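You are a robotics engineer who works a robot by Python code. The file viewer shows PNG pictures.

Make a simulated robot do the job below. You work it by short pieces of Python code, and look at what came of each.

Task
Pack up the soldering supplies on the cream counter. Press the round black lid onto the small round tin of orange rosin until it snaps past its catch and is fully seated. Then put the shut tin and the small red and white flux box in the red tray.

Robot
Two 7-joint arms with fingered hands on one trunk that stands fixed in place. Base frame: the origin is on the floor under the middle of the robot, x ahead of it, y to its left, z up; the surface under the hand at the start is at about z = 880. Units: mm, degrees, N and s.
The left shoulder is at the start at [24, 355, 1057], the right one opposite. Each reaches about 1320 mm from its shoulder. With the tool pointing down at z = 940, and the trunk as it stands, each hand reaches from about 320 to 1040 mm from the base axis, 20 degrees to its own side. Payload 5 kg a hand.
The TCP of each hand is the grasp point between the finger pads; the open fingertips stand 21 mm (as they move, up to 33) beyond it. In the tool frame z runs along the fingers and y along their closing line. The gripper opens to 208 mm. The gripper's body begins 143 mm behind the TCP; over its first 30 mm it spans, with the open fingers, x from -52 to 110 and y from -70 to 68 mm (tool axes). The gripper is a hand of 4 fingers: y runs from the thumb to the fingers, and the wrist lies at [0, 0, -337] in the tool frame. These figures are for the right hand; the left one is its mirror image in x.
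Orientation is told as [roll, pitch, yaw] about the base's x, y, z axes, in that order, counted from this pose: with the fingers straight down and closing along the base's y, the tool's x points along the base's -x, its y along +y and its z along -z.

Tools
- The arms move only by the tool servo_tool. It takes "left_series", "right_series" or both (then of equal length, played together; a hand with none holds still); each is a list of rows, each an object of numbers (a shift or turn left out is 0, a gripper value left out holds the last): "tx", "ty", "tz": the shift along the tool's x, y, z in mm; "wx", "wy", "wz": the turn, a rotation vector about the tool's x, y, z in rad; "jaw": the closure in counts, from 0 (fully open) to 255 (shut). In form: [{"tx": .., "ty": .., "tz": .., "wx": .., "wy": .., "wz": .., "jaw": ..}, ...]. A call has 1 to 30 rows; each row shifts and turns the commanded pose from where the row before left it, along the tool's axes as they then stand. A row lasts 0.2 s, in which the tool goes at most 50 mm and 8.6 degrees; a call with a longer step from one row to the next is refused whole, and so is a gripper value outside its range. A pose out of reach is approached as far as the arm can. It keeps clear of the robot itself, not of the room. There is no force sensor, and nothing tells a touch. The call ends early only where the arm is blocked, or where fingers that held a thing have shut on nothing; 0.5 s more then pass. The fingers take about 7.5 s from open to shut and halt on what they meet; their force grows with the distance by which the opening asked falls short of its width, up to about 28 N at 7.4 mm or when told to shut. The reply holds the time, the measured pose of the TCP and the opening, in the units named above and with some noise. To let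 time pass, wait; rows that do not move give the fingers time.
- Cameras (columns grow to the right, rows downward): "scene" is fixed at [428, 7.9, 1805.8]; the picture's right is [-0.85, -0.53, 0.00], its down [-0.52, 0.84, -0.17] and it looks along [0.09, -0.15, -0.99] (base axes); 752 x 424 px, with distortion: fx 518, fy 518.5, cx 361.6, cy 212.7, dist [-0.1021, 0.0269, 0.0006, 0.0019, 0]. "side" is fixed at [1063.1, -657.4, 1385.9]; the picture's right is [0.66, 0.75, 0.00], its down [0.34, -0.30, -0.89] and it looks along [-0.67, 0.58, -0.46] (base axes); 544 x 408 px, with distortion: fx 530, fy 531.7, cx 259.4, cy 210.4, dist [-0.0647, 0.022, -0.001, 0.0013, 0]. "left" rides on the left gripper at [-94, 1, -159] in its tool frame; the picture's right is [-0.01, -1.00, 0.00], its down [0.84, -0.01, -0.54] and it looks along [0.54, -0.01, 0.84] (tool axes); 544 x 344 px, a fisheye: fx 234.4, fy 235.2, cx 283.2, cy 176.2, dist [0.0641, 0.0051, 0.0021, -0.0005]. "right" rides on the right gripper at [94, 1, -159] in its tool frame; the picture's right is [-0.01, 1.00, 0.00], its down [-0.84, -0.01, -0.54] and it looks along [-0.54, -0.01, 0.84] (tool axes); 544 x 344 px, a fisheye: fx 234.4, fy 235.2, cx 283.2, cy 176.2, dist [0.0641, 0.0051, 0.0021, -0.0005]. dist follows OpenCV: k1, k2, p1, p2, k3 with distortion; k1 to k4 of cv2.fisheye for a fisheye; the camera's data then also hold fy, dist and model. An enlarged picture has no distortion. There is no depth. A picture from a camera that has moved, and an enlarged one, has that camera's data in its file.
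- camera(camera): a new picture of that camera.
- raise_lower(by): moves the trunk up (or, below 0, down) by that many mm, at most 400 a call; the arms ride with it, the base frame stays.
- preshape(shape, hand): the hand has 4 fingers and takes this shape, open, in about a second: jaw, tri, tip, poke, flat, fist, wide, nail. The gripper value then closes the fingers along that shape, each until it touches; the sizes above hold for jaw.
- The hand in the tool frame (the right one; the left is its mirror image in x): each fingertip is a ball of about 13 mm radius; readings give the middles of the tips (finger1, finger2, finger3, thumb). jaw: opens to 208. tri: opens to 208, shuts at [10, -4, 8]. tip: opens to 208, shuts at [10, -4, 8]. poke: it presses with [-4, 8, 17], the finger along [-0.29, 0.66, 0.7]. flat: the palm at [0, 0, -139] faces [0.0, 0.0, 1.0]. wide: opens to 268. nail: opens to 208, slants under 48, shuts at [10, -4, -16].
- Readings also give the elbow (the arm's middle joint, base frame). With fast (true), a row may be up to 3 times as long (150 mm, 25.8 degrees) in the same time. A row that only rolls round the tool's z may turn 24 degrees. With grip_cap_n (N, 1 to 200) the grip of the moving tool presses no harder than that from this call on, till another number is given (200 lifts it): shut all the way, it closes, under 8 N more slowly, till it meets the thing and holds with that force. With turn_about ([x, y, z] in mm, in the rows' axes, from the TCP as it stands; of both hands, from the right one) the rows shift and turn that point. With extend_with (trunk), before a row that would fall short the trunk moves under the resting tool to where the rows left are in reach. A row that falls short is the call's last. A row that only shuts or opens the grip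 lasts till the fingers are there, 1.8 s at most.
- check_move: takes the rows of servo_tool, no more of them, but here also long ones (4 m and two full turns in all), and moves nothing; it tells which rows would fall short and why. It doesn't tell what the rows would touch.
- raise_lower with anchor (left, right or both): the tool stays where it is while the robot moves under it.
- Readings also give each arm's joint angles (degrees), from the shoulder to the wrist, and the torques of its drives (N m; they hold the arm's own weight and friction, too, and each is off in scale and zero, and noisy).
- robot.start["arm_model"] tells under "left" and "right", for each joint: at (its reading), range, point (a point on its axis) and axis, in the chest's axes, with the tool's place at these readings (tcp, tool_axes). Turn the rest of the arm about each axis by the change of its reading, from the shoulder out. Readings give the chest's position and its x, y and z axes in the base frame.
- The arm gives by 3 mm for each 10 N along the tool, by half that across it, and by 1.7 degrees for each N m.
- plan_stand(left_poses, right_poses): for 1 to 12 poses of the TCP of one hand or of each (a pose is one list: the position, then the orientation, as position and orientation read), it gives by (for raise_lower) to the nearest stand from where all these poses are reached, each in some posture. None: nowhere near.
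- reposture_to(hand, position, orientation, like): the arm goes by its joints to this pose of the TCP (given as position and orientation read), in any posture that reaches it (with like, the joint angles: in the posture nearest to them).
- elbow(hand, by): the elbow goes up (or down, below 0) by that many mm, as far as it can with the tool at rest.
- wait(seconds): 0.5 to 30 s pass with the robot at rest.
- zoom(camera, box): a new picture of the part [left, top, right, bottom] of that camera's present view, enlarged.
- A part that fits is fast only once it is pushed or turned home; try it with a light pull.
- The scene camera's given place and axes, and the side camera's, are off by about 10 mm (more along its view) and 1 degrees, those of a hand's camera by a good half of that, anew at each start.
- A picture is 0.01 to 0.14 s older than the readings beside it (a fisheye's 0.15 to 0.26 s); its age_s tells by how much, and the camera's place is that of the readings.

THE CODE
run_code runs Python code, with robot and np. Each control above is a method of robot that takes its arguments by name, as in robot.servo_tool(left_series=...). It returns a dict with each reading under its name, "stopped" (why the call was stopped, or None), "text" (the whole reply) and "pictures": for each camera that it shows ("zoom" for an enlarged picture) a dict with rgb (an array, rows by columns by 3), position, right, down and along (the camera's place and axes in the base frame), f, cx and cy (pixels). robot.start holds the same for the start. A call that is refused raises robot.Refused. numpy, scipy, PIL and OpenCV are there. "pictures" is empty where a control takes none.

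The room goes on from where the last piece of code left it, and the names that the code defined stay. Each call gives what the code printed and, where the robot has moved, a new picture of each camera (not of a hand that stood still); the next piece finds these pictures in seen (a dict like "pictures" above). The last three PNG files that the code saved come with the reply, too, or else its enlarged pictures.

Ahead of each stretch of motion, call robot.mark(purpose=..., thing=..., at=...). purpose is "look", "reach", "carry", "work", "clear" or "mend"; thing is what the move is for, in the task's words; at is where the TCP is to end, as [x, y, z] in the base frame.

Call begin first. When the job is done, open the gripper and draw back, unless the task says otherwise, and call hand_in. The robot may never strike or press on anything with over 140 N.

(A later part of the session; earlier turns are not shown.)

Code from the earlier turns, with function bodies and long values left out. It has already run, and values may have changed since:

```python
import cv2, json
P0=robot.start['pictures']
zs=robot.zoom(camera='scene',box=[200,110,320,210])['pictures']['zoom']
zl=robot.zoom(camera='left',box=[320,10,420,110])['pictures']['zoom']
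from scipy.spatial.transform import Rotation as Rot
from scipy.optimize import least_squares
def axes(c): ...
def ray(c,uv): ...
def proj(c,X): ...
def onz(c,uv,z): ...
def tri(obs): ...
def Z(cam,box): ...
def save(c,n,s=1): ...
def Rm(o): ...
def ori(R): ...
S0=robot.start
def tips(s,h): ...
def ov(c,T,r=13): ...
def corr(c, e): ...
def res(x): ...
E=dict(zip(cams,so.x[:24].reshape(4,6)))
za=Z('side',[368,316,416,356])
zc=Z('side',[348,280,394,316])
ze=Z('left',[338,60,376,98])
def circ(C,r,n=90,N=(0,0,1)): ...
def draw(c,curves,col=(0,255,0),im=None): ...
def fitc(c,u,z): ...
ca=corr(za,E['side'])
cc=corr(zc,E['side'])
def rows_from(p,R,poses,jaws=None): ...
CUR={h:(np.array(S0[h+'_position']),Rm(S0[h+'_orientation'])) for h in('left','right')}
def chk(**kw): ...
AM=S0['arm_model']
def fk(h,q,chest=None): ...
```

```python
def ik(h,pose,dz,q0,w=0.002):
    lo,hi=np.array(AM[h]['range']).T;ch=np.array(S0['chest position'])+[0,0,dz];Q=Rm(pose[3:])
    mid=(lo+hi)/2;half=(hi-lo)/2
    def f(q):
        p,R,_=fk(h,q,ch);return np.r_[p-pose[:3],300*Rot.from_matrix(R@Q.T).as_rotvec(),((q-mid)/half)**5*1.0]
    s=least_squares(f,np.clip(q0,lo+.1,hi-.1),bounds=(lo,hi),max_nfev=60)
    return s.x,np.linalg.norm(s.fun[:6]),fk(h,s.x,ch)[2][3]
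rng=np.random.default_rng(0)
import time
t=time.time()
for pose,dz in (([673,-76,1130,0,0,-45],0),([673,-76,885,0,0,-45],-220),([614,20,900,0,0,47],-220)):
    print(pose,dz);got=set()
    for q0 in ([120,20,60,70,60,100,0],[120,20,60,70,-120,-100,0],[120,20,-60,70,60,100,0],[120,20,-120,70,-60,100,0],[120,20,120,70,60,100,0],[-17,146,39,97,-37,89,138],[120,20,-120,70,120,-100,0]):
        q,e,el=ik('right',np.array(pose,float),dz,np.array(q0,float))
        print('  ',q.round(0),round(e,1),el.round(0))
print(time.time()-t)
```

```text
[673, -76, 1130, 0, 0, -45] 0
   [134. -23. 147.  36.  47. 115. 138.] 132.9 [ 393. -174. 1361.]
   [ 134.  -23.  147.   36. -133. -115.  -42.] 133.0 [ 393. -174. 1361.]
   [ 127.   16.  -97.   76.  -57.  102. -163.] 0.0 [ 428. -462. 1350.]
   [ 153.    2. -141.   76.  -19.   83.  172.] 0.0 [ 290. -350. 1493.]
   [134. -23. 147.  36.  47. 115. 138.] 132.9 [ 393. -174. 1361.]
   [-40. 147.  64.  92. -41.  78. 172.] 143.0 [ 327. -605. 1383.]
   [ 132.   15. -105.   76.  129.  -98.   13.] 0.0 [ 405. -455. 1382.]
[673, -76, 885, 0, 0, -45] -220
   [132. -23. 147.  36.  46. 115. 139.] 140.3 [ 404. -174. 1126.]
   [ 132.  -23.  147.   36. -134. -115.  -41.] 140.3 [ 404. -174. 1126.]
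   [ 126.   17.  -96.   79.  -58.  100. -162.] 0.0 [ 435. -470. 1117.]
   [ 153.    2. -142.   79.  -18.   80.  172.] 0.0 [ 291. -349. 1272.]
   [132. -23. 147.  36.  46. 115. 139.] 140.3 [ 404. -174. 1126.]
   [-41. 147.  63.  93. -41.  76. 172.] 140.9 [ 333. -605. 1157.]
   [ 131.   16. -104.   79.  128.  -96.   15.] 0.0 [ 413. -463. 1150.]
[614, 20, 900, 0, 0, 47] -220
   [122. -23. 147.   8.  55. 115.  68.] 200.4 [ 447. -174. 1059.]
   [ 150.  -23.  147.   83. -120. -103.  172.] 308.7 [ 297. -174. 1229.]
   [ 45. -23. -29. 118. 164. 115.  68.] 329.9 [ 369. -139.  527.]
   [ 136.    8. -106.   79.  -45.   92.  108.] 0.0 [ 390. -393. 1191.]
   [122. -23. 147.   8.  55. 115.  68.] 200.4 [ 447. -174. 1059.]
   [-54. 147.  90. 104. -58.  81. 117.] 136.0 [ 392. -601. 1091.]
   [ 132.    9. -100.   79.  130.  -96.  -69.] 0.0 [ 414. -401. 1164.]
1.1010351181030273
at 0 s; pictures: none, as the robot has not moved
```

```python
for dz in (0,-100,-200):
  for pose in ([673,-76,885,0,0,-45],[750,-126,885,0,0,-45],[614,20,900,0,0,47],[590,-370,900,0,0,10]):
    for q0 in ([120,20,-100,70,-60,100,150],[120,20,-100,70,120,-100,0]):
        q,e,el=ik('right',np.array(pose,float),dz,np.array(q0,float))
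        print(dz,pose,q.round(0),round(e,1),el.round(0))
for p in ([673,-76,885,0,0,-45],[614,20,900,0,0,47],[673,-76,1000,0,0,-45],[614,20,1000,0,0,47]):
    r=robot.check_move(right_series=rows_from(*CUR['right'],[(p[:3],Rm(p[3:]))]),left_series=rows_from(*CUR['left'],[([560,330,1173],Rm([0,0,0]))]));print(p,r['text'].split('\n')[0])
```

```text
0 [673, -76, 885, 0, 0, -45] [ 144.    0. -147.   93.  -21.   58.  172.] 14.0 [ 354. -338. 1446.]
0 [673, -76, 885, 0, 0, -45] [ 115.   21. -103.   94.  112.  -85.   24.] 0.0 [ 475. -504. 1246.]
0 [750, -126, 885, 0, 0, -45] [ 138.    4. -147.   84.  -28.   63.  172.] 0.0 [ 394. -373. 1409.]
0 [750, -126, 885, 0, 0, -45] [ 113.   22. -104.   84.  111.  -87.   14.] 0.0 [ 478. -511. 1232.]
0 [614, 20, 900, 0, 0, 47] [ 120.   12. -105.   94.  -62.   81.  119.] 0.0 [ 471. -426. 1293.]
0 [614, 20, 900, 0, 0, 47] [115.  13. -99.  94. 113. -86. -58.] 0.0 [ 487. -434. 1257.]
0 [590, -370, 900, 0, 0, 10] [ 125.   54. -110.  114.  -69.   89.  137.] 0.0 [ 304. -746. 1229.]
0 [590, -370, 900, 0, 0, 10] [ 122.   54. -107.  114.  110.  -91.  -42.] 0.0 [ 308. -748. 1218.]
-100 [673, -76, 885, 0, 0, -45] [ 150.    0. -147.   88.  -18.   66.  172.] 0.0 [ 311. -335. 1379.]
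-100 [673, -76, 885, 0, 0, -45] [ 123.   19. -103.   88.  120.  -90.   20.] 0.0 [ 448. -491. 1207.]
-100 [750, -126, 885, 0, 0, -45] [ 141.    6. -142.   79.  -29.   73.  172.] 0.0 [ 372. -388. 1329.]
-100 [750, -126, 885, 0, 0, -45] [ 121.   20. -106.   79.  118.  -91.   10.] 0.0 [ 455. -493. 1193.]
-100 [614, 20, 900, 0, 0, 47] [ 128.   11. -105.   89.  -54.   85.  114.] 0.0 [ 435. -416. 1254.]
-100 [614, 20, 900, 0, 0, 47] [121.  12. -96.  89. 119. -92. -62.] 0.0 [ 464. -427. 1206.]
-100 [590, -370, 900, 0, 0, 10] [ 134.   51. -112.  109.  -61.   94.  134.] 0.0 [ 287. -728. 1187.]
-100 [590, -370, 900, 0, 0, 10] [ 132.   51. -109.  109.  118.  -95.  -46.] 0.0 [ 292. -731. 1176.]
-200 [673, -76, 885, 0, 0, -45] [ 152.    2. -143.   81.  -18.   77.  172.] 0.0 [ 293. -348. 1291.]
-200 [673, -76, 885, 0, 0, -45] [ 130.   17. -104.   81.  126.  -95.   16.] 0.0 [ 419. -469. 1160.]
-200 [750, -126, 885, 0, 0, -45] [ 142.    7. -137.   70.  -30.   84.  172.] 0.0 [ 362. -395. 1237.]
-200 [750, -126, 885, 0, 0, -45] [ 128.   16. -108.   70.  125.  -97.    5.] 0.0 [ 431. -465. 1146.]
-200 [614, 20, 900, 0, 0, 47] [ 135.    9. -106.   81.  -46.   91.  109.] 0.0 [ 397. -398. 1203.]
-200 [614, 20, 900, 0, 0, 47] [130.  10. -99.  81. 129. -95. -68.] 0.0 [ 421. -406. 1174.]
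-200 [590, -370, 900, 0, 0, 10] [ 142.   47. -114.  101.  -54.   99.  130.] 0.0 [ 269. -702. 1140.]
-200 [590, -370, 900, 0, 0, 10] [ 140.   47. -111.  101.  125. -101.  -49.] 0.0 [ 276. -705. 1130.]
[673, -76, 885, 0, 0, -45] right hand would fall short: row 1 (row 1: joint 2, 7 at its end (1 is at the shoulder); short by 221.0 mm and 19.0 degrees; the last pose is in reach with the trunk moved by -100.0 mm; with extend_with the robot looks for a place from which the rows are in reach)
[614, 20, 900, 0, 0, 47] right hand would fall short: row 1 (row 1: joint 2 at its end (1 is at the shoulder); short by 238.0 mm and 30.0 degrees; the last pose is in reach with the trunk moved by -150.0 mm; with extend_with the robot looks for a place from which the rows are in reach)
[673, -76, 1000, 0, 0, -45] right hand would fall short: row 1 (row 1: joint 2, 7 at its end (1 is at the shoulder); short by 184.0 mm and 19.0 degrees; another posture of the arm reaches the last pose; with extend_with the robot looks for a place from which the rows are in reach)
[614, 20, 1000, 0, 0, 47] right hand would fall short: row 1 (row 1: joint 2 at its end (1 is at the shoulder); short by 229.0 mm and 34.0 degrees; the last pose is in reach with the trunk moved by -100.0 mm; with extend_with the robot looks for a place from which the rows are in reach)
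at 0 s; pictures: scene, side
```

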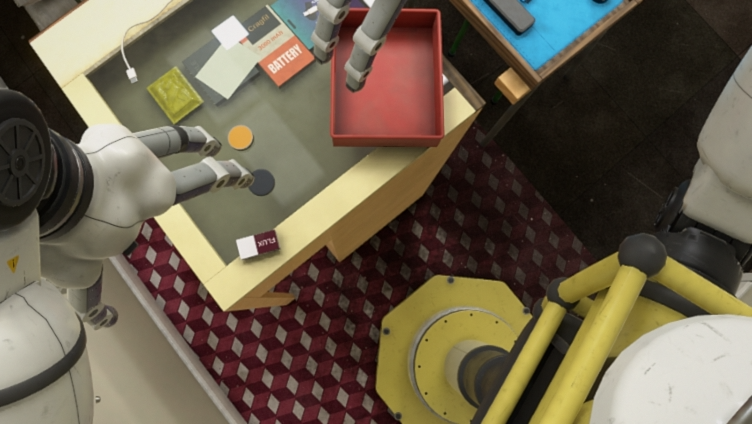

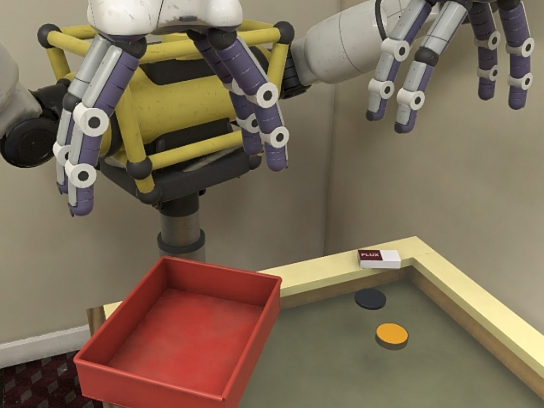

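```python
for p in ([673,-76,900,0,0,0],[673,76,885,0,0,0],[614,-20,900,0,0,-47],[614,20,900,0,0,47],[750,-126,890,0,0,0],[780,260,1173,0,0,0],[700,280,1250,0,0,0],[750,250,1300,0,-30,0]):
    r=robot.check_move(left_series=rows_from(*CUR['left'],[(p[:3],Rm(p[3:]))]));print(p,r['text'].split('\n')[0])
    q,e,el=ik('left',np.array(p,float),0,np.array(S0['left_joint angles']));print('    ',q.round(0),round(e,1),el.round(0))
print({k:v for k,v in r.items() if k!='pictures'})
```

```text
[673, -76, 900, 0, 0, 0] every row is in reach
     [ 116.    4. -103.   80.  -63.   84.  -19.] 0.0 [ 489.  358. 1268.]
[673, 76, 885, 0, 0, 0] every row is in reach
     [ 117.   21. -105.   94.  -66.   84.  -21.] 0.0 [ 470.  501. 1259.]
[614, -20, 900, 0, 0, -47] every row is in reach
     [ 119.   12. -103.   94.  -63.   82.  -60.] 0.0 [ 476.  429. 1284.]
[614, 20, 900, 0, 0, 47] every row is in reach
     [ 119.   17. -103.   98.  -64.   82.   33.] 0.0 [ 468.  467. 1283.]
[750, -126, 890, 0, 0, 0] every row is in reach
     [ 111.   -5. -103.   60.  -65.   88.  -28.] 0.0 [ 500.  274. 1225.]
[780, 260, 1173, 0, 0, 0] every row is in reach
     [ 135.   19. -119.   60.  -49.  102.  -56.] 0.0 [ 389.  493. 1387.]
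[700, 280, 1250, 0, 0, 0] every row is in reach
     [ 144.   23. -120.   66.  -44.  106.  -54.] 0.0 [ 326.  523. 1433.]
[750, 250, 1300, 0, -30, 0] every row is in reach
     [ 142.   32. -101.   84.  -72.   92.  -39.] 0.0 [ 316.  591. 1403.]
{'stopped': None, 'text': 'every row is in reach\nleft fingertips at the last pose, as now bent (base frame): [[779.0, 366.0, 1307.0], [729.0, 366.0, 1278.0], [729.0, 132.0, 1278.0], [779.0, 132.0, 1306.0]]', 'every row is in reach': '', 'left fingertips at the last pose, as now bent (base frame)': [[779.0, 366.0, 1307.0], [729.0, 366.0, 1278.0], [729.0, 132.0, 1278.0], [779.0, 132.0, 1306.0]]}
at 0 s; pictures: scene, side
```

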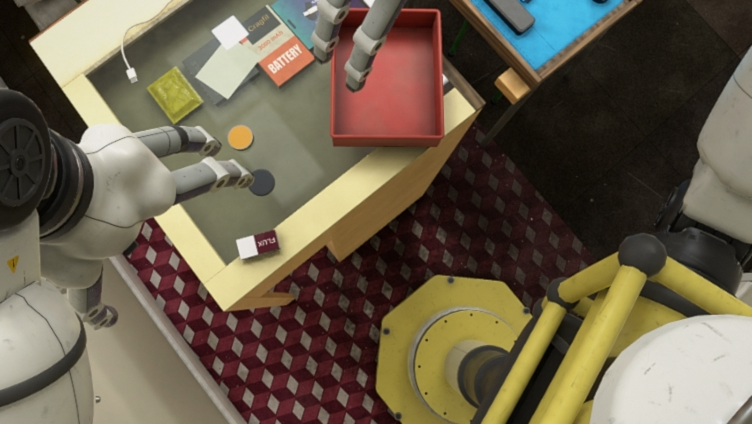

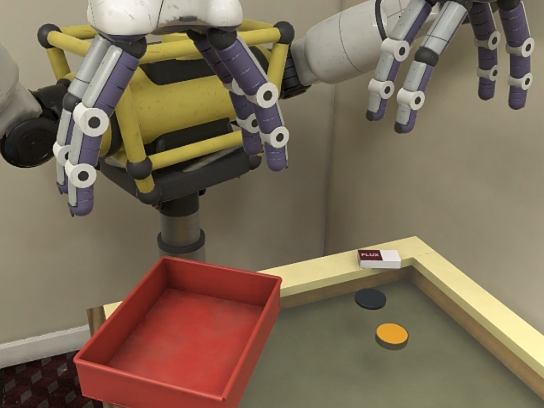

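```python
def chk2(Lp,Rp):
    r=robot.check_move(left_series=rows_from(*CUR['left'],[(p[:3],Rm(p[3:])) for p in Lp]),right_series=rows_from(*CUR['right'],[(p[:3],Rm(p[3:])) for p in Rp]));print(Lp[-1],[l for l in r['text'].split('\n') if 'fingertips' not in l])
Ra=[560,-640,1154,0,0,-12]
for xy in ([590,-260],[585,-280],[560,-300],[530,-310],[610,-330],[580,-354]):
  for rl in (0,-10):
    chk2([[750,-126,900,0,0,0],[700,-170,1000,0,0,0],xy+[1000,rl,0,0],xy+[900,rl,0,0]],[Ra]*4)
    q,e,el=ik('left',np.array(xy+[900,rl,0,0],float),0,np.array(S0['left_joint angles']));print('    ',q.round(0),round(e,1),el.round(0))
```

```text
[590, -260, 900, 0, 0, 0] ["left hand would fall short: row 3 (row 3: the arm would meet the robot's body; short by 12.0 mm and 0.0 degrees; the last pose is in reach with the trunk moved by 150.0 mm; with extend_with the robot looks for a place from which the rows are in reach)"]
     [114. -14. -97.  68. -65.  88. -10.] 0.0 [ 473.  197. 1241.]
[590, -260, 900, -10, 0, 0] ['every row is in reach']
     [112.  -7. -94.  77. -67.  79.  -8.] 0.0 [ 495.  261. 1230.]
[585, -280, 900, 0, 0, 0] ["left hand would fall short: row 3, 4 (row 3: the arm would meet the robot's body; short by 50.0 mm and 0.0 degrees; the last pose is in reach with the trunk moved by 150.0 mm; with extend_with the robot looks for a place from which the rows are in reach)"]
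     [113. -16. -96.  65. -65.  88. -10.] 0.0 [ 469.  177. 1235.]
[585, -280, 900, -10, 0, 0] ['every row is in reach']
     [111.  -9. -94.  75. -68.  79.  -7.] 0.0 [ 492.  241. 1227.]
[560, -300, 900, 0, 0, 0] ["left hand would fall short: row 3, 4 (row 3: the arm would meet the robot's body; short by 84.0 mm and 0.0 degrees; no clear posture reaches the last pose from here; it does with the tool turned by [-11.0, -11.0, 0.0] degrees about the base axes; with extend_with the robot looks for a place from which the rows are in reach)"]
     [114. -18. -95.  65. -65.  88.  -8.] 0.0 [ 462.  162. 1235.]
[560, -300, 900, -10, 0, 0] ['every row is in reach']
     [112. -11. -93.  75. -68.  79.  -5.] 0.0 [ 487.  225. 1229.]
[530, -310, 900, 0, 0, 0] ["left hand would fall short: row 3, 4 (row 3: the arm would meet the robot's body; short by 99.0 mm and 0.0 degrees; no clear posture reaches the last pose from here; it does with the tool turned by [-11.0, -11.0, 0.0] degrees about the base axes; with extend_with the robot looks for a place from which the rows are in reach)"]
     [114. -19. -94.  68. -65.  88.  -5.] 0.0 [ 457.  156. 1240.]
[530, -310, 900, -10, 0, 0] ['every row is in reach']
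     [112. -11. -92.  78. -68.  78.  -2.] 0.0 [ 483.  218. 1234.]
[610, -330, 900, 0, 0, 0] ["left hand would fall short: row 3, 4 (row 3: the arm would meet the robot's body; short by 123.0 mm and 0.0 degrees; no clear posture reaches the last pose from here; it does with the tool turned by [-30.0, 0.0, 0.0] degrees about the base axes; with extend_with the robot looks for a place from which the rows are in reach)"]
     [108. -23. -90.  52. -73.  94. -14.] 4.8 [ 459.  122. 1191.]
[610, -330, 900, -10, 0, 0] ["left hand would fall short: row 3, 4 (row 3: the arm would meet the robot's body; short by 57.0 mm and 3.0 degrees; the last pose is in reach with the trunk moved by 150.0 mm; with extend_with the robot looks for a place from which the rows are in reach)"]
     [109. -16. -93.  63. -69.  82. -12.] 0.0 [ 480.  182. 1208.]
[580, -354, 900, 0, 0, 0] ["left hand would fall short: row 3, 4 (row 3: the arm would meet the robot's body; short by 152.0 mm and 0.0 degrees; no clear posture reaches the last pose from here; it does with the tool turned by [-21.0, 21.0, 0.0] degrees about the base axes; with extend_with the robot looks for a place from which the rows are in reach)"]
     [109. -23. -90.  56. -72.  91. -10.] 14.4 [ 456.  122. 1198.]
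[580, -354, 900, -10, 0, 0] ["left hand would fall short: row 3, 4 (row 3: the arm would meet the robot's body; short by 98.0 mm and 4.0 degrees; no clear posture reaches the last pose from here; it does with the tool turned by [-30.0, 0.0, 0.0] degrees about the base axes; with extend_with the robot looks for a place from which the rows are in reach)"]
     [110. -18. -92.  63. -69.  81.  -9.] 0.0 [ 472.  163. 1210.]
at 0 s; pictures: scene, side
```

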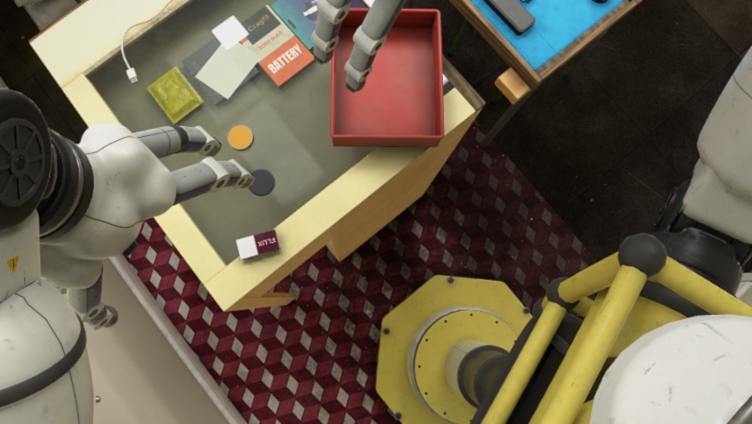

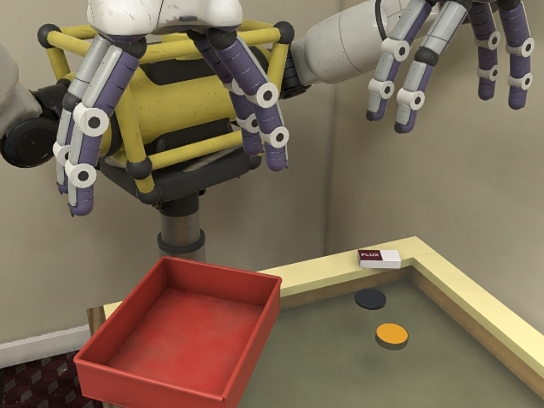

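```python
from scipy.interpolate import CubicSpline, PchipInterpolator
from scipy.spatial.transform import Slerp
def plan(h,wps,n):
    p,R=CUR[h];P=np.array([p]+[w[0] for w in wps],float);Rs=[R]+[w[1] for w in wps]
    d=np.linalg.norm(np.diff(P,axis=0),axis=1)+[100*Rot.from_matrix(a.T@b).magnitude() for a,b in zip(Rs,Rs[1:])]+1e-6
    s=np.r_[0,np.cumsum(d)];s/=s[-1];f=PchipInterpolator(s,P);sl=Slerp(s,Rot.from_matrix(Rs))
    u=np.arange(1,n+1)/n;u=np.clip(u*u*(3-2*u),0,1)
    return [(f(x),sl(x).as_matrix()) for x in u]
LOG=[]
def show(r,h='left'):
    print('stopped',r['stopped'],'t',r['time_s'])
    for k in('position','orientation','finger_gap','fingertips','joint angles','joint torques','elbow'): print(' ',k,r[h+'_'+k])
    print('  cmd',CUR[h][0],ori(CUR[h][1]),'chest',r.get('chest position'))
def go(left=None,right=None,n=10,jaw=None,dry=False,**kw):
    global last
    a={};end={}
    for h,w in(('left',left),('right',right)):
        if w is None: continue
        ps=plan(h,w,n);j=None
        if h=='left' and jaw is not None: j=list(jaw) if np.ndim(jaw) else [jaw]+[None]*(n-1)
        a[h+'_series']=rows_from(*CUR[h],ps,j);end[h]=ps[-1]
    c=robot.check_move(**a)['text']
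    if dry or 'every row is in reach' not in c: print(c);return None
    r=robot.servo_tool(**a,**kw);CUR.update(end);last=r;LOG.append(r)
    for h in end: show(r,h)
    return r
Rg=Rm([0,0,-59]);LID=np.array([672.7,-76.2,884.5]);TIN=np.array([749.4,-125.5,890.3])
tgt=np.r_[LID[:2],945]-Rg@[-10,-4,0]
robot.mark(purpose='reach',thing='round black lid',at=tgt.tolist())
r=robot.preshape(shape='nail',hand='left');print(r['text'])
r=go(left=[(tgt+[0,25,70],Rm([0,0,-52])),(tgt,Rg)],n=29,jaw=190)
```

```text
time_s: 0.9
left_position: [672.1, 66.3, 1173.0]
left_orientation: [-0.1, -0.1, -11.7]
left_finger_gap: 207.7
left_shape: nail
left_fingertips: [[-29.4, 116.9, 7.8], [29.8, 116.6, 8.7], [28.8, -116.7, 8.7], [-29.3, -116.6, 7.9]]
left_joint angles: [118.4, 13.0, -77.4, 70.9, -68.7, 115.2, -35.9]
left_joint torques: [59.59, 3.8, 20.13, -7.16, 0.43, 1.17, -0.08]
left_elbow: [469.6, 435.1, 1297.3]
right_position: [576.0, -352.2, 1153.7]
right_orientation: [0.0, -0.1, -11.8]
right_finger_gap: 208.0
right_shape: jaw
right_fingertips: [[28.8, 115.7, 8.7], [-28.9, 116.6, 9.1], [-28.5, -116.4, 8.7], [28.5, -117.5, 7.8]]
right_joint angles: [-16.7, 146.7, 39.2, 97.6, -36.7, 89.3, 138.4]
right_joint torques: [36.92, 14.99, 16.37, -21.39, -0.04, 0.16, 0.07]
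right_elbow: [183.4, -615.9, 1468.7]
trunk travel left (down, up): [-435.0, 186.0]
chest position: [4.3, 0.3, 1056.3]
chest axes: [[0.9999, 0.0, -0.0158], [0.0, 1.0, 0.0], [0.0158, 0.0, 0.9999]]
stopped None t 7.1
  position [670.9, -65.7, 945.2]
  orientation [-0.1, 0.1, -59.1]
  finger_gap 54.2
  fingertips [[-29.3, 39.2, -11.3], [29.0, 39.3, -10.4], [29.4, -39.7, -10.9], [-28.5, -38.7, -10.1]]
  joint angles [111.5, 6.0, -91.9, 78.8, -69.8, 94.3, -75.9]
  joint torques [60.87, 6.94, 23.52, -9.49, 0.2, 1.13, -0.04]
  elbow [499.2, 372.3, 1234.7]
  cmd [670.98 -65.57 945.  ] [  0.   0. -59.] chest [3.9, -0.3, 1056.6]
at 7 s; pictures: scene, left, side
```

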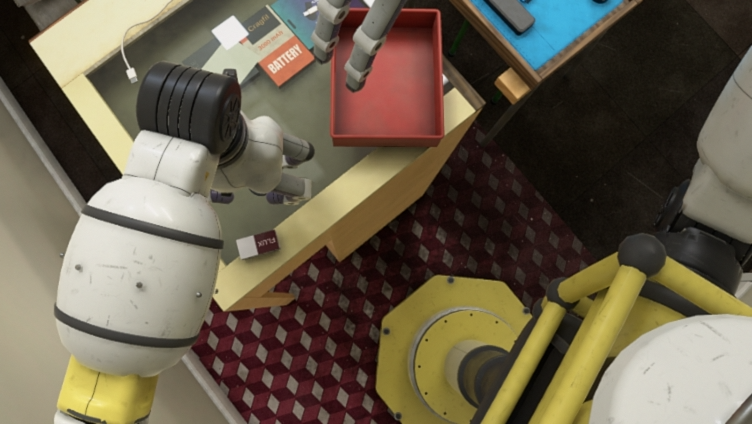

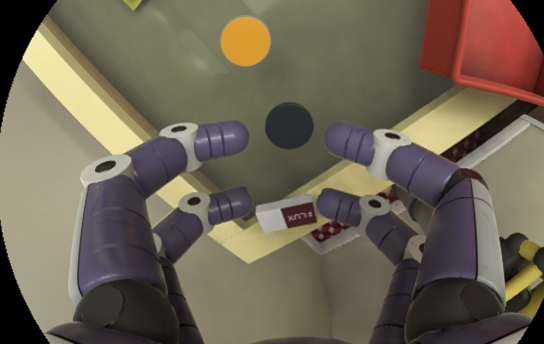

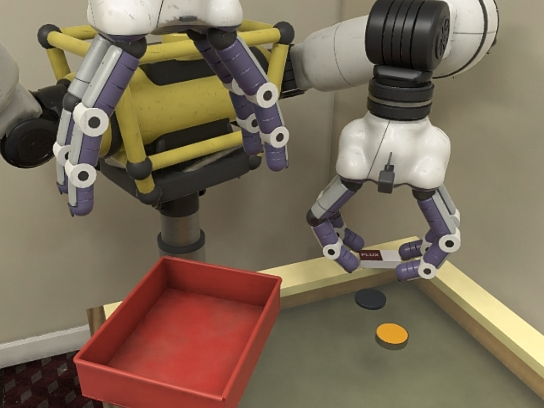

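```python
S1=last
n1=Z('side',[325,240,435,315]); n2=Z('left',[205,100,365,170]); n3=Z('left',[210,10,325,155])
```

```text
at 7 s; pictures: 108_zoom.png, 109_zoom.png, 110_zoom.png
```

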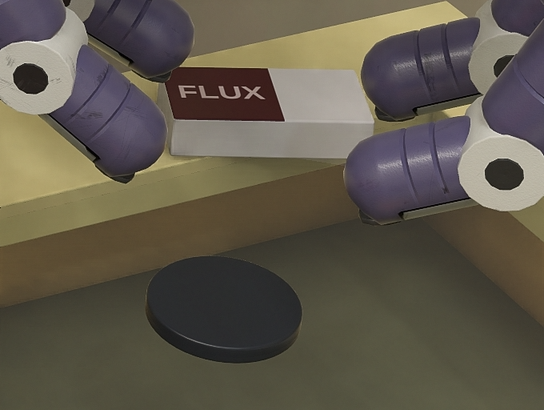

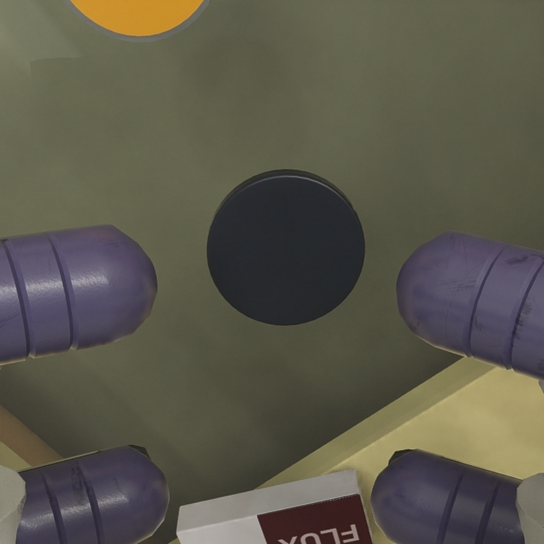

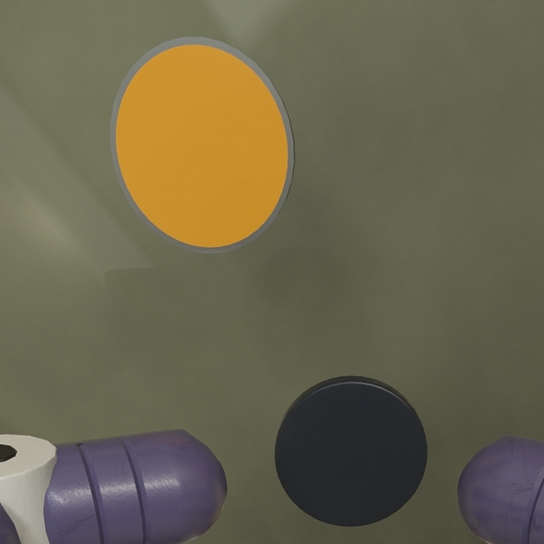

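```python
n4=Z('right',[360,90,470,190]); n5=Z('side',[325,245,370,282]); n6=Z('side',[390,252,435,289])
```

```text
at 7 s; pictures: 111_zoom.png, 112_zoom.png, 113_zoom.png
```

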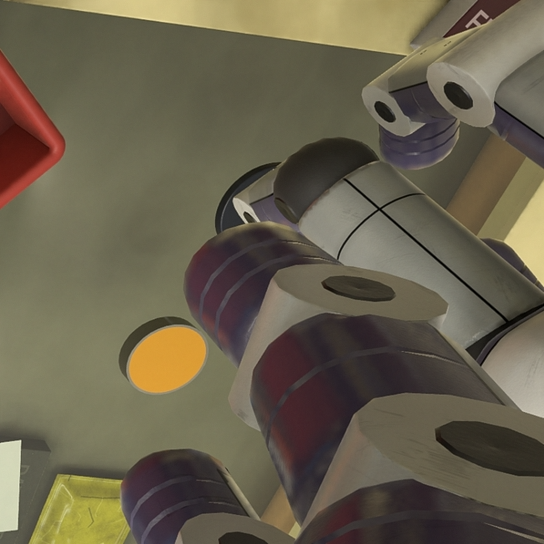

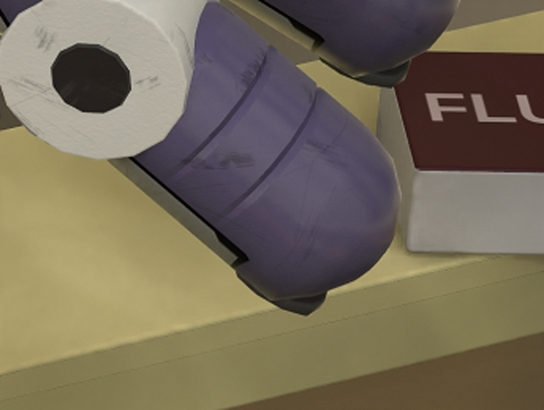

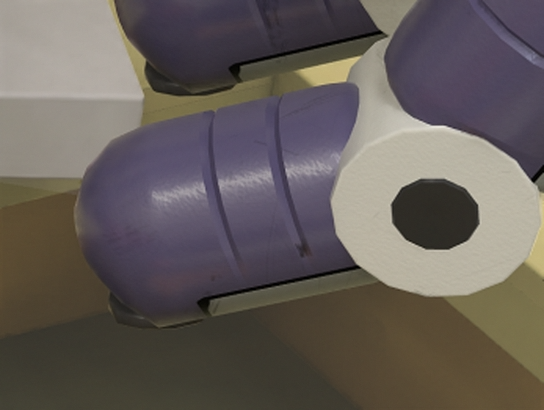

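```python
p1,R1=np.array(S1['left_position']),Rm(S1['left_orientation'])
def ontool(c,u,x,p,R):
    o=R.T@(c['position']-p);d=R.T@ray(c,u);return o+d*(x-o[0])/d[0]
c5,c6=corr(n5,E['side']),corr(n6,E['side'])
print('thumb ball',ontool(c5,(305,205),-28.5,p1,R1),'joint',ontool(c5,(91,78),-28.5-14,p1,R1),'nail',ontool(c5,(308,315),-28.5-6,p1,R1),ontool(c5,(326,298),-28.5-2,p1,R1))
print('f1 ball',ontool(c6,(173,222),-29.3,p1,R1),'joint',ontool(c6,(435,214),-29.3-14,p1,R1),'nail',ontool(c6,(116,322),-29.3-3,p1,R1),ontool(c6,(109,303),-29.3+2,p1,R1))
from scipy.ndimage import map_coordinates, gaussian_filter
def hull_edges(c,C,r,h,N=(0,0,1),w=10,n=120,top_only=False):
    N=np.array(N,float)/np.linalg.norm(N)
    U=proj(c,circ(C,r,n,N)) if top_only else np.vstack([proj(c,circ(C,r,n,N)),proj(c,circ(np.array(C)-h*N,r,n,N))])
    H=cv2.convexHull(U.astype(np.float32))[:,0].astype(float);m=H.mean(0)
    im=gaussian_filter(c['rgb'].astype(float),(1,1,0));out=[]
    for i,u in enumerate(H):
        t=H[(i+1)%len(H)]-H[i-1];nn=np.array([t[1],-t[0]]);nn/=np.linalg.norm(nn)
        if nn@(u-m)<0: nn=-nn
        s=np.arange(-w,w+.01,.25);q=u+np.outer(s,nn)
        if q.min()<1 or q[:,0].max()>im.shape[1]-2 or q[:,1].max()>im.shape[0]-2: continue
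        v=np.stack([map_coordinates(im[...,k],[q[:,1],q[:,0]],order=1) for k in range(3)],1)
        g=gaussian_filter(np.linalg.norm(np.gradient(v,axis=0),axis=1),2);out.append(q[g.argmax()])
    return np.array(out)
def orange(c):
    im=c['rgb'].astype(float);s=gaussian_filter(im[...,0]-im[...,2],.8);ok=(s>100)&(im[...,1]>110)&(im[...,1]<.8*im[...,0])
    nl,lab,st,_=cv2.connectedComponentsWithStats(ok.astype(np.uint8));k=1+st[1:,4].argmax()
    reg=cv2.dilate((lab==k).astype(np.uint8),np.ones((7,7)))>0;th=(np.median(s[lab==k])+12)/2
    big=cv2.resize(np.where(reg,s,0),None,fx=4,fy=4,interpolation=cv2.INTER_LINEAR)>th
    ct=max(cv2.findContours(big.astype(np.uint8),cv2.RETR_EXTERNAL,cv2.CHAIN_APPROX_NONE)[0],key=len)[:,0]
    return ((ct+.5)/4-.5)[::15]
def dark(c,seed,th=None):
    im=gaussian_filter(c['rgb'].astype(float),(.8,.8,0));g=im[...,1];x,y=map(int,seed)
    th=g[y,x]+18 if th is None else th
    nl,lab=cv2.connectedComponents((g<th).astype(np.uint8));m=cv2.morphologyEx((lab==lab[y,x]).astype(np.uint8),cv2.MORPH_CLOSE,np.ones((7,7)))
    return max(cv2.findContours(m,cv2.RETR_EXTERNAL,cv2.CHAIN_APPROX_NONE)[0],key=len)[::4,0].astype(float)
def fitcyl(c,U,C,r,h):
    A=onz(c,U,C[2]-.3)[:,:2];B=onz(c,U,C[2]-h)[:,:2];D=B-A
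    def f(x):
        t=np.clip(((x[:2]-A)*D).sum(1)/(D*D).sum(1),0,1);return np.linalg.norm(A+D*t[:,None]-x[:2],axis=1)-x[2]
    s=least_squares(f,np.r_[C[:2],r],loss='cauchy',f_scale=.2);return s.x,np.median(abs(s.fun)).round(2)
for n,c,k in(('n3',n3,'left'),('zl',zl,'left'),('za',za,'side'),('zs',zs,'scene'),('n4',n4,'right')):
    print(n,fitc(corr(c,E[k]),orange(c),890.3))
for n,c,k,sd in(('n3',n3,'left',(350,450)),('n2',n2,'left',(285,250)),('ze',ze,'left',(260,290)),('n1',n1,'side',(220,300))):
    cc=corr(c,E[k]);print(n,fitcyl(cc,hull_edges(cc,LID,24.5,5.3,w=6),LID,24.5,5.3),fitcyl(cc,dark(c,sd),LID,24.5,5.3))
save(ov(corr(n2,E['left']),tips(S1,'left')),'a.png');save(ov(corr(n1,E['side']),tips(S1,'left')),'b.png',1.5)
```

```text
thumb ball [-28.5  -38.67  -7.65] joint [-42.5  -66.88 -30.59] nail [-34.5  -36.09   5.78] [-30.5  -34.34   5.24]
f1 ball [-29.3   39.13  -9.43] joint [-43.3   70.38 -26.69] nail [-32.3   33.99   5.8 ] [-27.3   32.74   6.38]
n3 (array([ 747.94, -126.8 ]), np.float64(21.533034738317276))
zl (array([ 748.94, -125.02]), np.float64(21.201837762992575))
za (array([ 749.05, -125.35]), np.float64(21.482310875300506))
zs (array([ 750.21, -125.52]), np.float64(21.324169428100422))
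n4 (array([ 749.76, -126.05]), np.float64(21.507429343486127))
n3 (array([670.8 , -76.89,  24.6 ]), np.float64(0.05)) (array([670.67, -76.82,  24.34]), np.float64(0.08))
n2 (array([670.82, -76.87,  24.6 ]), np.float64(0.05)) (array([670.63, -76.83,  24.34]), np.float64(0.09))
ze (array([672.25, -75.82,  24.45]), np.float64(0.03)) (array([672.19, -75.71,  24.3 ]), np.float64(0.06))
n1 (array([672.09, -75.76,  24.55]), np.float64(0.09)) (array([672.06, -75.77,  24.51]), np.float64(33.99))
at 7 s; pictures: a.png, b.png
```

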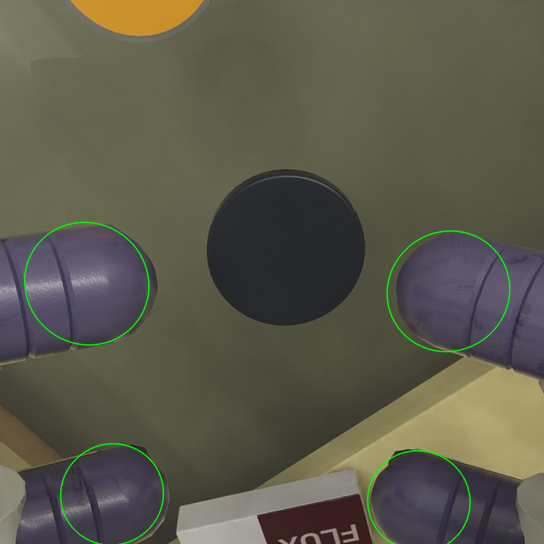

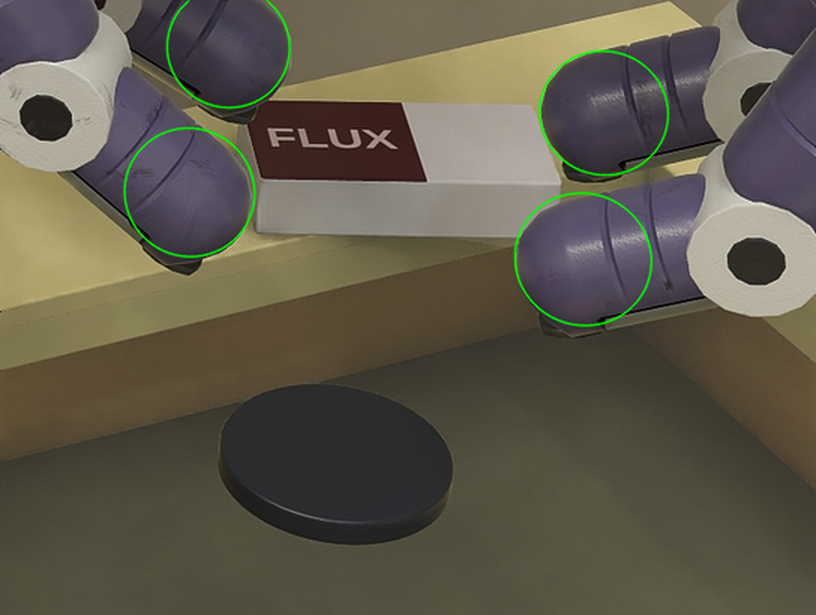

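```python
LID=np.array([672.2,-75.9,884.6]);TIN=np.array([749.3,-125.7,890.3])
tgt=np.r_[LID[:2],889]-Rg@[-29,0,0]
robot.mark(purpose='reach',thing='round black lid',at=[tgt[0],tgt[1],877])
r=go(left=[(tgt+[0,0,18],Rg),(tgt,Rg)],n=9,jaw=196)
S2=r
m1=Z('side',[325,255,425,330]); m2=Z('left',[215,100,355,190])
cc=corr(m2,E['left']);print(fitcyl(cc,hull_edges(cc,LID+[-1.4,-.9,0],24.5,5.3,w=8),LID,24.5,5.3))
print(tips(S2,'left'))
```

```text
stopped None t 9.3
  position [657.3, -51.3, 890.1]
  orientation [0.3, 0.4, -59.0]
  finger_gap 47.8
  fingertips [[-29.2, 36.9, -14.9], [29.0, 36.1, -17.4], [28.1, -37.6, -15.1], [-28.3, -37.2, -15.4]]
  joint angles [109.3, 8.5, -94.3, 85.0, -72.0, 90.7, -73.2]
  joint torques [52.25, 0.97, 24.31, -6.24, 1.01, 0.06, -0.06]
  elbow [506.2, 393.3, 1215.4]
  cmd [657.26 -51.04 889.  ] [  0.   0. -59.] chest [3.0, -0.2, 1057.3]
(array([670.75, -78.1 ,  24.69]), np.float64(0.57))
[[703.96 -57.45 904.99]
 [673.29  -8.   907.89]
 [610.58 -46.71 905.2 ]
 [639.97 -94.85 905.11]]
at 9 s; pictures: scene, left, side, 116_zoom.png, 117_zoom.png
```

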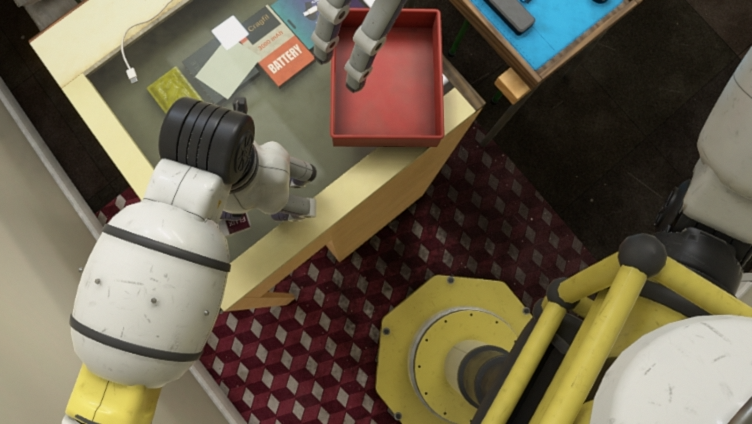

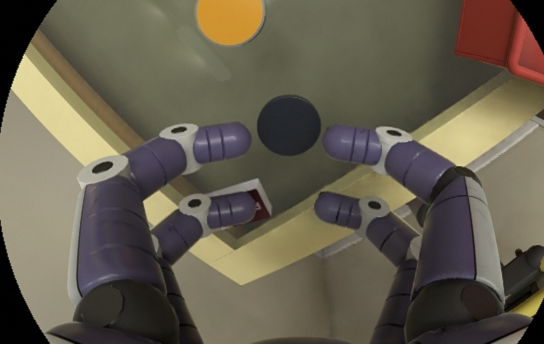

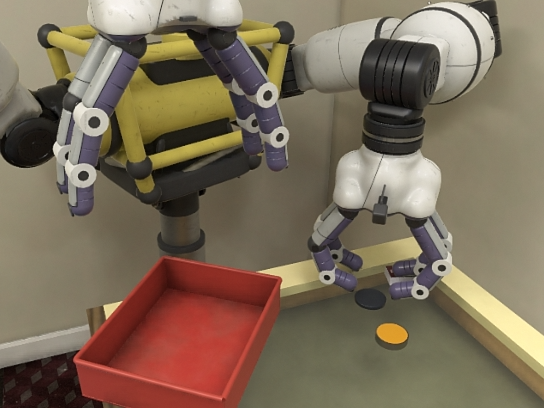

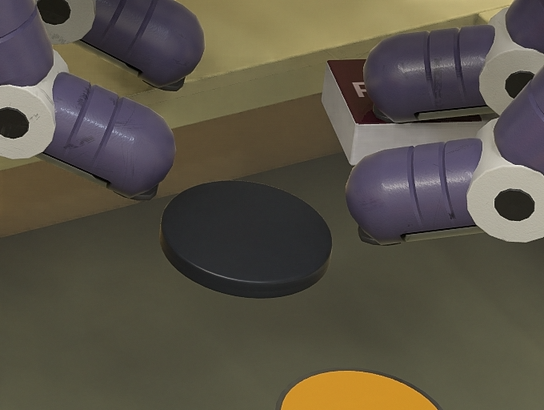

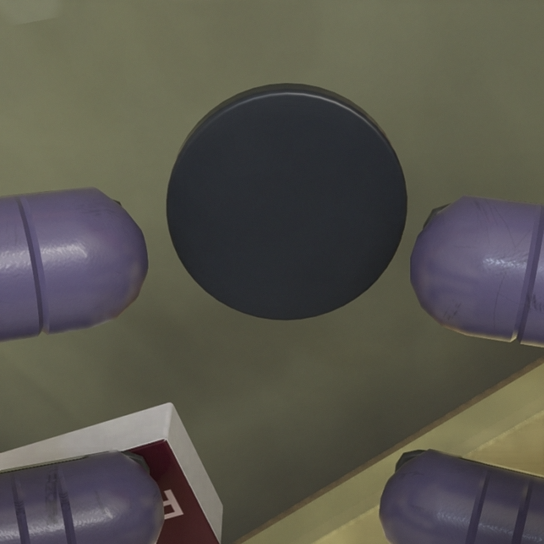

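```python
k1=Z('scene',[200,180,320,260]); k2=Z('side',[370,245,450,305]); k3=Z('left',[180,165,290,245])
```

```text
at 9 s; pictures: 119_zoom.png, 120_zoom.png, 121_zoom.png
```

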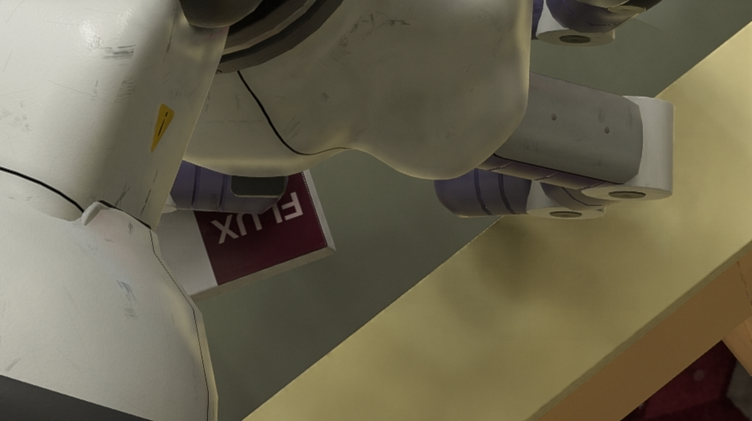

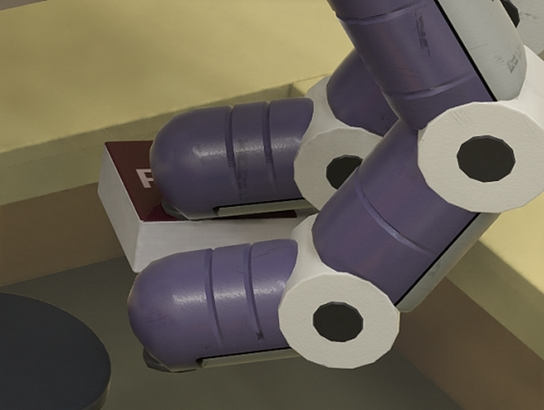

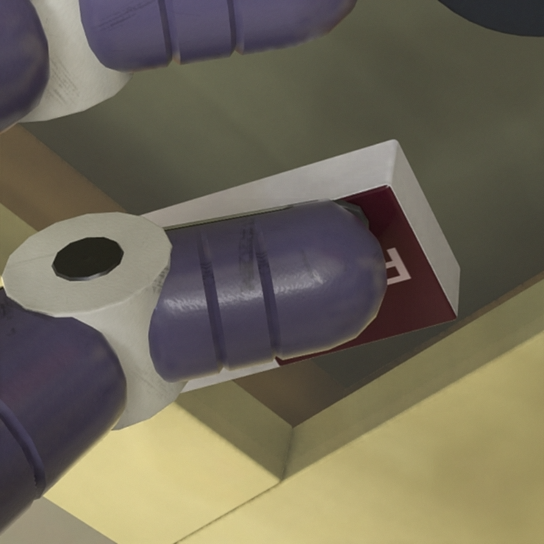

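```python
c1,c2,c3=corr(k1,E['scene']),corr(k2,E['side']),corr(k3,E['left'])
print('B',tri([(c2,(140,222)),(c3,(390,185))]),'C',tri([(c1,(329,247)),(c2,(104,141)),(c3,(457,318))]))
print('mid edge',tri([(c1,(218,286)),(c3,(278,366))]))
print('Bbot',tri([(c2,(135,272)),(c3,(396,140))]))
print(onz(c1,[(329,247),(218,286),(302,171)],895))
cc=corr(m2,E['left']);print(fitcyl(cc,dark(m2,(285,200)),LID,24.5,5.3))
cc=corr(m1,E['side']);print(fitcyl(cc,hull_edges(cc,LID,24.5,5.3,w=6),LID,24.5,5.3))
save(ov(corr(m2,E['left']),tips(S2,'left')),'a.png');save(ov(corr(m1,E['side']),tips(S2,'left')),'b.png',1.5)
print(m2['position'],m2['right'],m2['along']); p2,R2=np.array(S2['left_position']),Rm(S2['left_orientation']);print(R2.T@(m2['position']-p2),R1.T@(n2['position']-p1))
```

```text
B (array([669.1, -24. , 896.2]), [1.6, 1.6]) C (array([641.3,   0.3, 893.9]), [1.0, 1.5, 2.4])
mid edge (array([665.4,  30.9, 892.3]), [1.2, 1.2])
Bbot (array([669.5, -23.8, 881.6]), [1.7, 1.7])
[[641.62   1.1  895.  ]
 [665.72  31.41 895.  ]
 [663.51 -15.61 895.  ]]
(array([671.44, -79.88,  24.23]), np.float64(0.07))
(array([672.13, -75.82,  24.55]), np.float64(0.06))
[ 707.3 -132.6 1048.4] [-0.85 -0.53 -0.01] [-0.28  0.46 -0.84]
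[ -94.33    1.82 -158.96] [ -92.93    1.04 -158.56]
at 9 s; pictures: a.png, b.png
```

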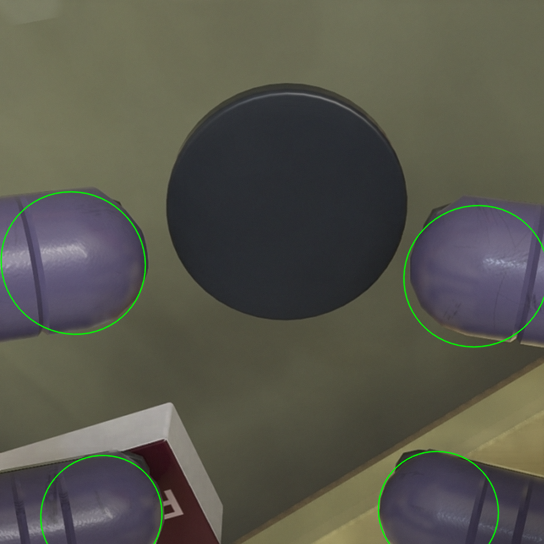

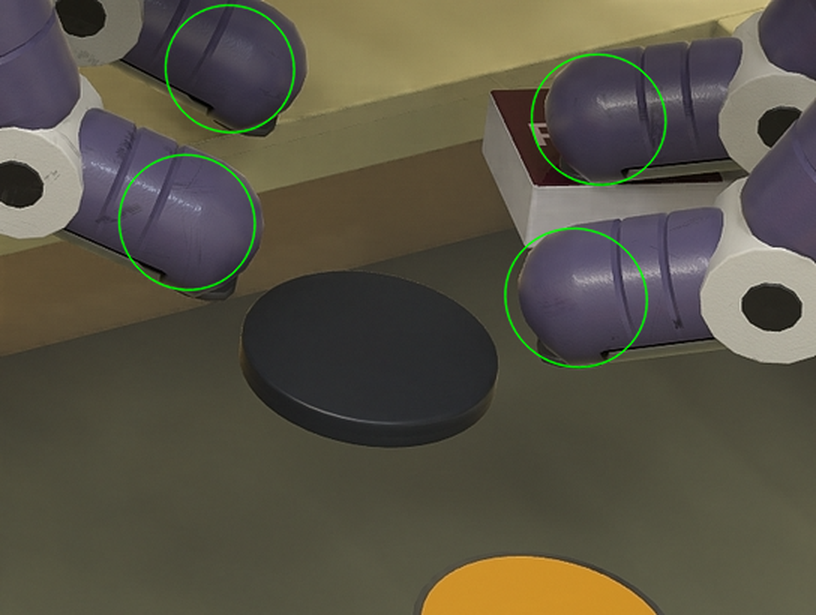

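```python
Bc=onz(c2,(140,222),894.9);Cc=onz(c2,(104,141),894.9);print(Bc,Cc,onz(c2,(135,272),879.3))
u=(Cc-Bc)[:2];u/=np.linalg.norm(u);v=np.array([u[1],-u[0]]);print(u,v)
poly=np.array([Bc[:2],Cc[:2],Cc[:2]+69.5*v,Bc[:2]+69.5*v],np.float32)
best=[]
for yaw in range(-95,-70):
    R=Rm([0,0,yaw]);d=[-cv2.pointPolygonTest(poly,tuple(map(float,(LID+R@[58,s*31,0])[:2])),True)-13 for s in(1,-1)];best.append((min(d),yaw))
print(max(best));YAW=max(best)[1];Rg=Rm([0,0,YAW])
def over(C,z,R,off=(-29,0,0)): return np.r_[C[:2],z]-R@np.array(off,float)
tgt=over(LID,895,Rg)
robot.mark(purpose='mend',thing='round black lid',at=tgt.tolist())
Ra_=Rm([0,0,-60]);Rb_=Rm([0,0,(YAW-60)/2-4])
r=go(left=[(over(LID,898,Ra_),Ra_),(over(LID,900,Rb_),Rb_),(tgt,Rg)],n=9)
S3=r
m1=Z('side',[335,250,435,325]); m2=Z('left',[215,90,355,240])
cc=corr(m2,E['left']);print(fitcyl(cc,dark(m2,proj(cc,LID)),LID,24.5,5.3))
```

```text
[668.92 -20.88 894.9 ] [641.68   1.28 894.9 ] [668.72 -19.43 879.3 ]
[-0.78  0.63] [0.63 0.78]
(6.473529908399993, -86)
stopped None t 11.4
  position [668.1, -46.8, 893.1]
  orientation [-0.2, 0.0, -86.2]
  finger_gap 47.8
  fingertips [[-29.2, 36.9, -14.9], [29.3, 38.0, -14.3], [28.1, -37.6, -15.1], [-28.3, -37.2, -15.4]]
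  joint angles [107.5, 8.8, -92.1, 83.5, -73.5, 92.5, -101.4]
  joint torques [59.22, 5.05, 25.67, -7.08, 0.42, 1.28, -0.13]
  elbow [507.9, 397.7, 1203.0]
  cmd [670.18 -46.97 895.  ] [  0.   0. -86.] chest [3.4, -0.3, 1057.6]
(array([669.68, -77.13,  24.36]), np.float64(0.07))
at 11 s; pictures: scene, left, side, 124_zoom.png, 125_zoom.png
```

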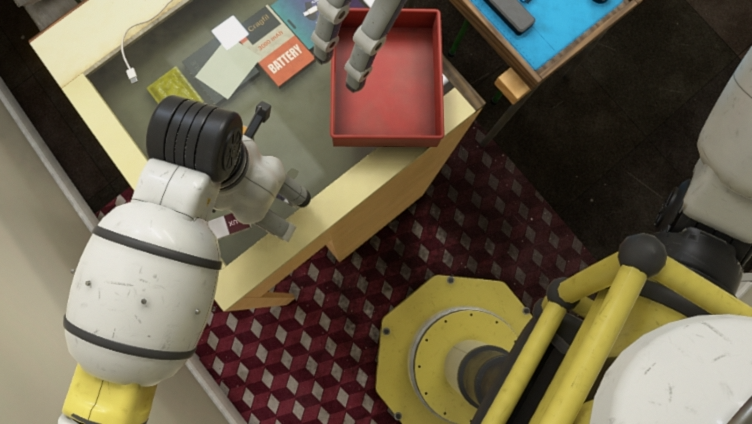

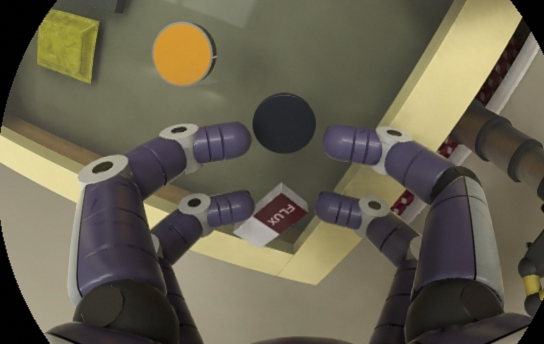

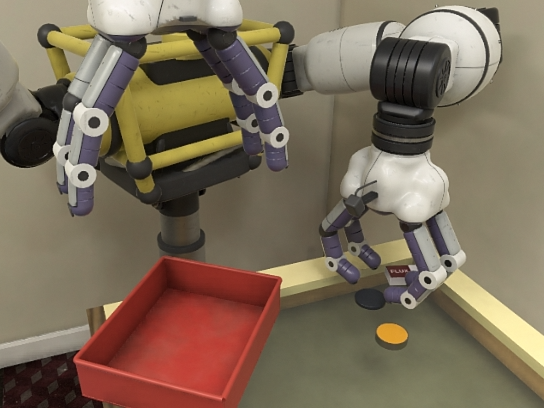

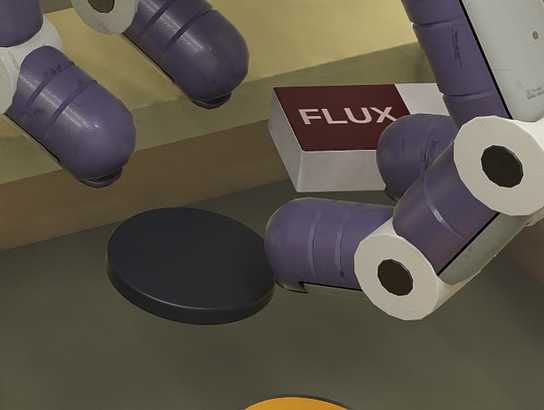

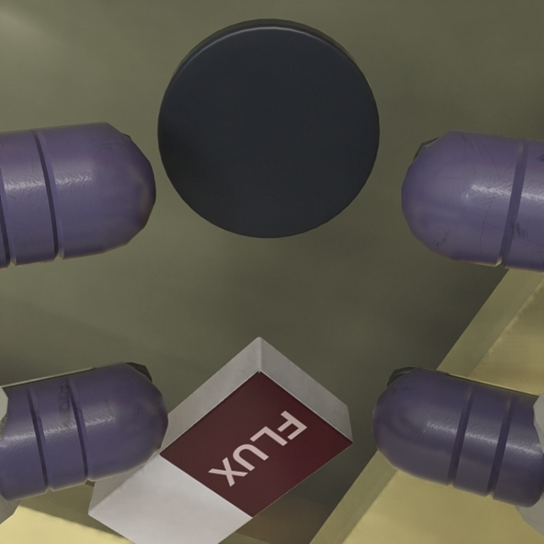

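```python
def rebase(h='left'): CUR[h]=(np.array(last[h+'_position']),Rm(last[h+'_orientation']))
rebase()
tgt=over(LID,877.0,Rg)
robot.mark(purpose='reach',thing='round black lid',at=tgt.tolist())
r=go(left=[(tgt+[0,0,8],Rg),(tgt,Rg)],n=6)
S4=r;print(tips(r,'left'))
m1=Z('side',[335,265,415,325]); m2=Z('left',[215,90,355,240])
cc=corr(m2,E['left']);print(fitcyl(cc,hull_edges(cc,LID+[-2.4,-1,0],24.5,5.3,w=8),LID,24.5,5.3))
```

```text
stopped None t 12.8
  position [670.5, -46.5, 878.3]
  orientation [-0.3, 0.1, -86.0]
  finger_gap 47.8
  fingertips [[-29.2, 36.9, -14.9], [29.3, 38.0, -14.3], [28.1, -37.6, -15.1], [-28.3, -37.2, -15.4]]
  joint angles [106.6, 8.8, -92.6, 83.7, -74.3, 91.7, -101.3]
  joint torques [58.68, 4.61, 27.89, -6.52, 0.51, 1.09, -0.11]
  elbow [514.8, 398.4, 1191.4]
  cmd [670.18 -46.97 877.  ] [  0.   0. -86.] chest [3.4, -0.3, 1057.6]
[[709.43 -73.08 892.96]
 [706.44 -14.64 892.45]
 [631.11 -21.11 893.65]
 [635.45 -77.35 893.85]]
(array([671.49, -77.25,  24.37]), np.float64(0.05))
at 13 s; pictures: scene, left, side, 129_zoom.png, 130_zoom.png
```

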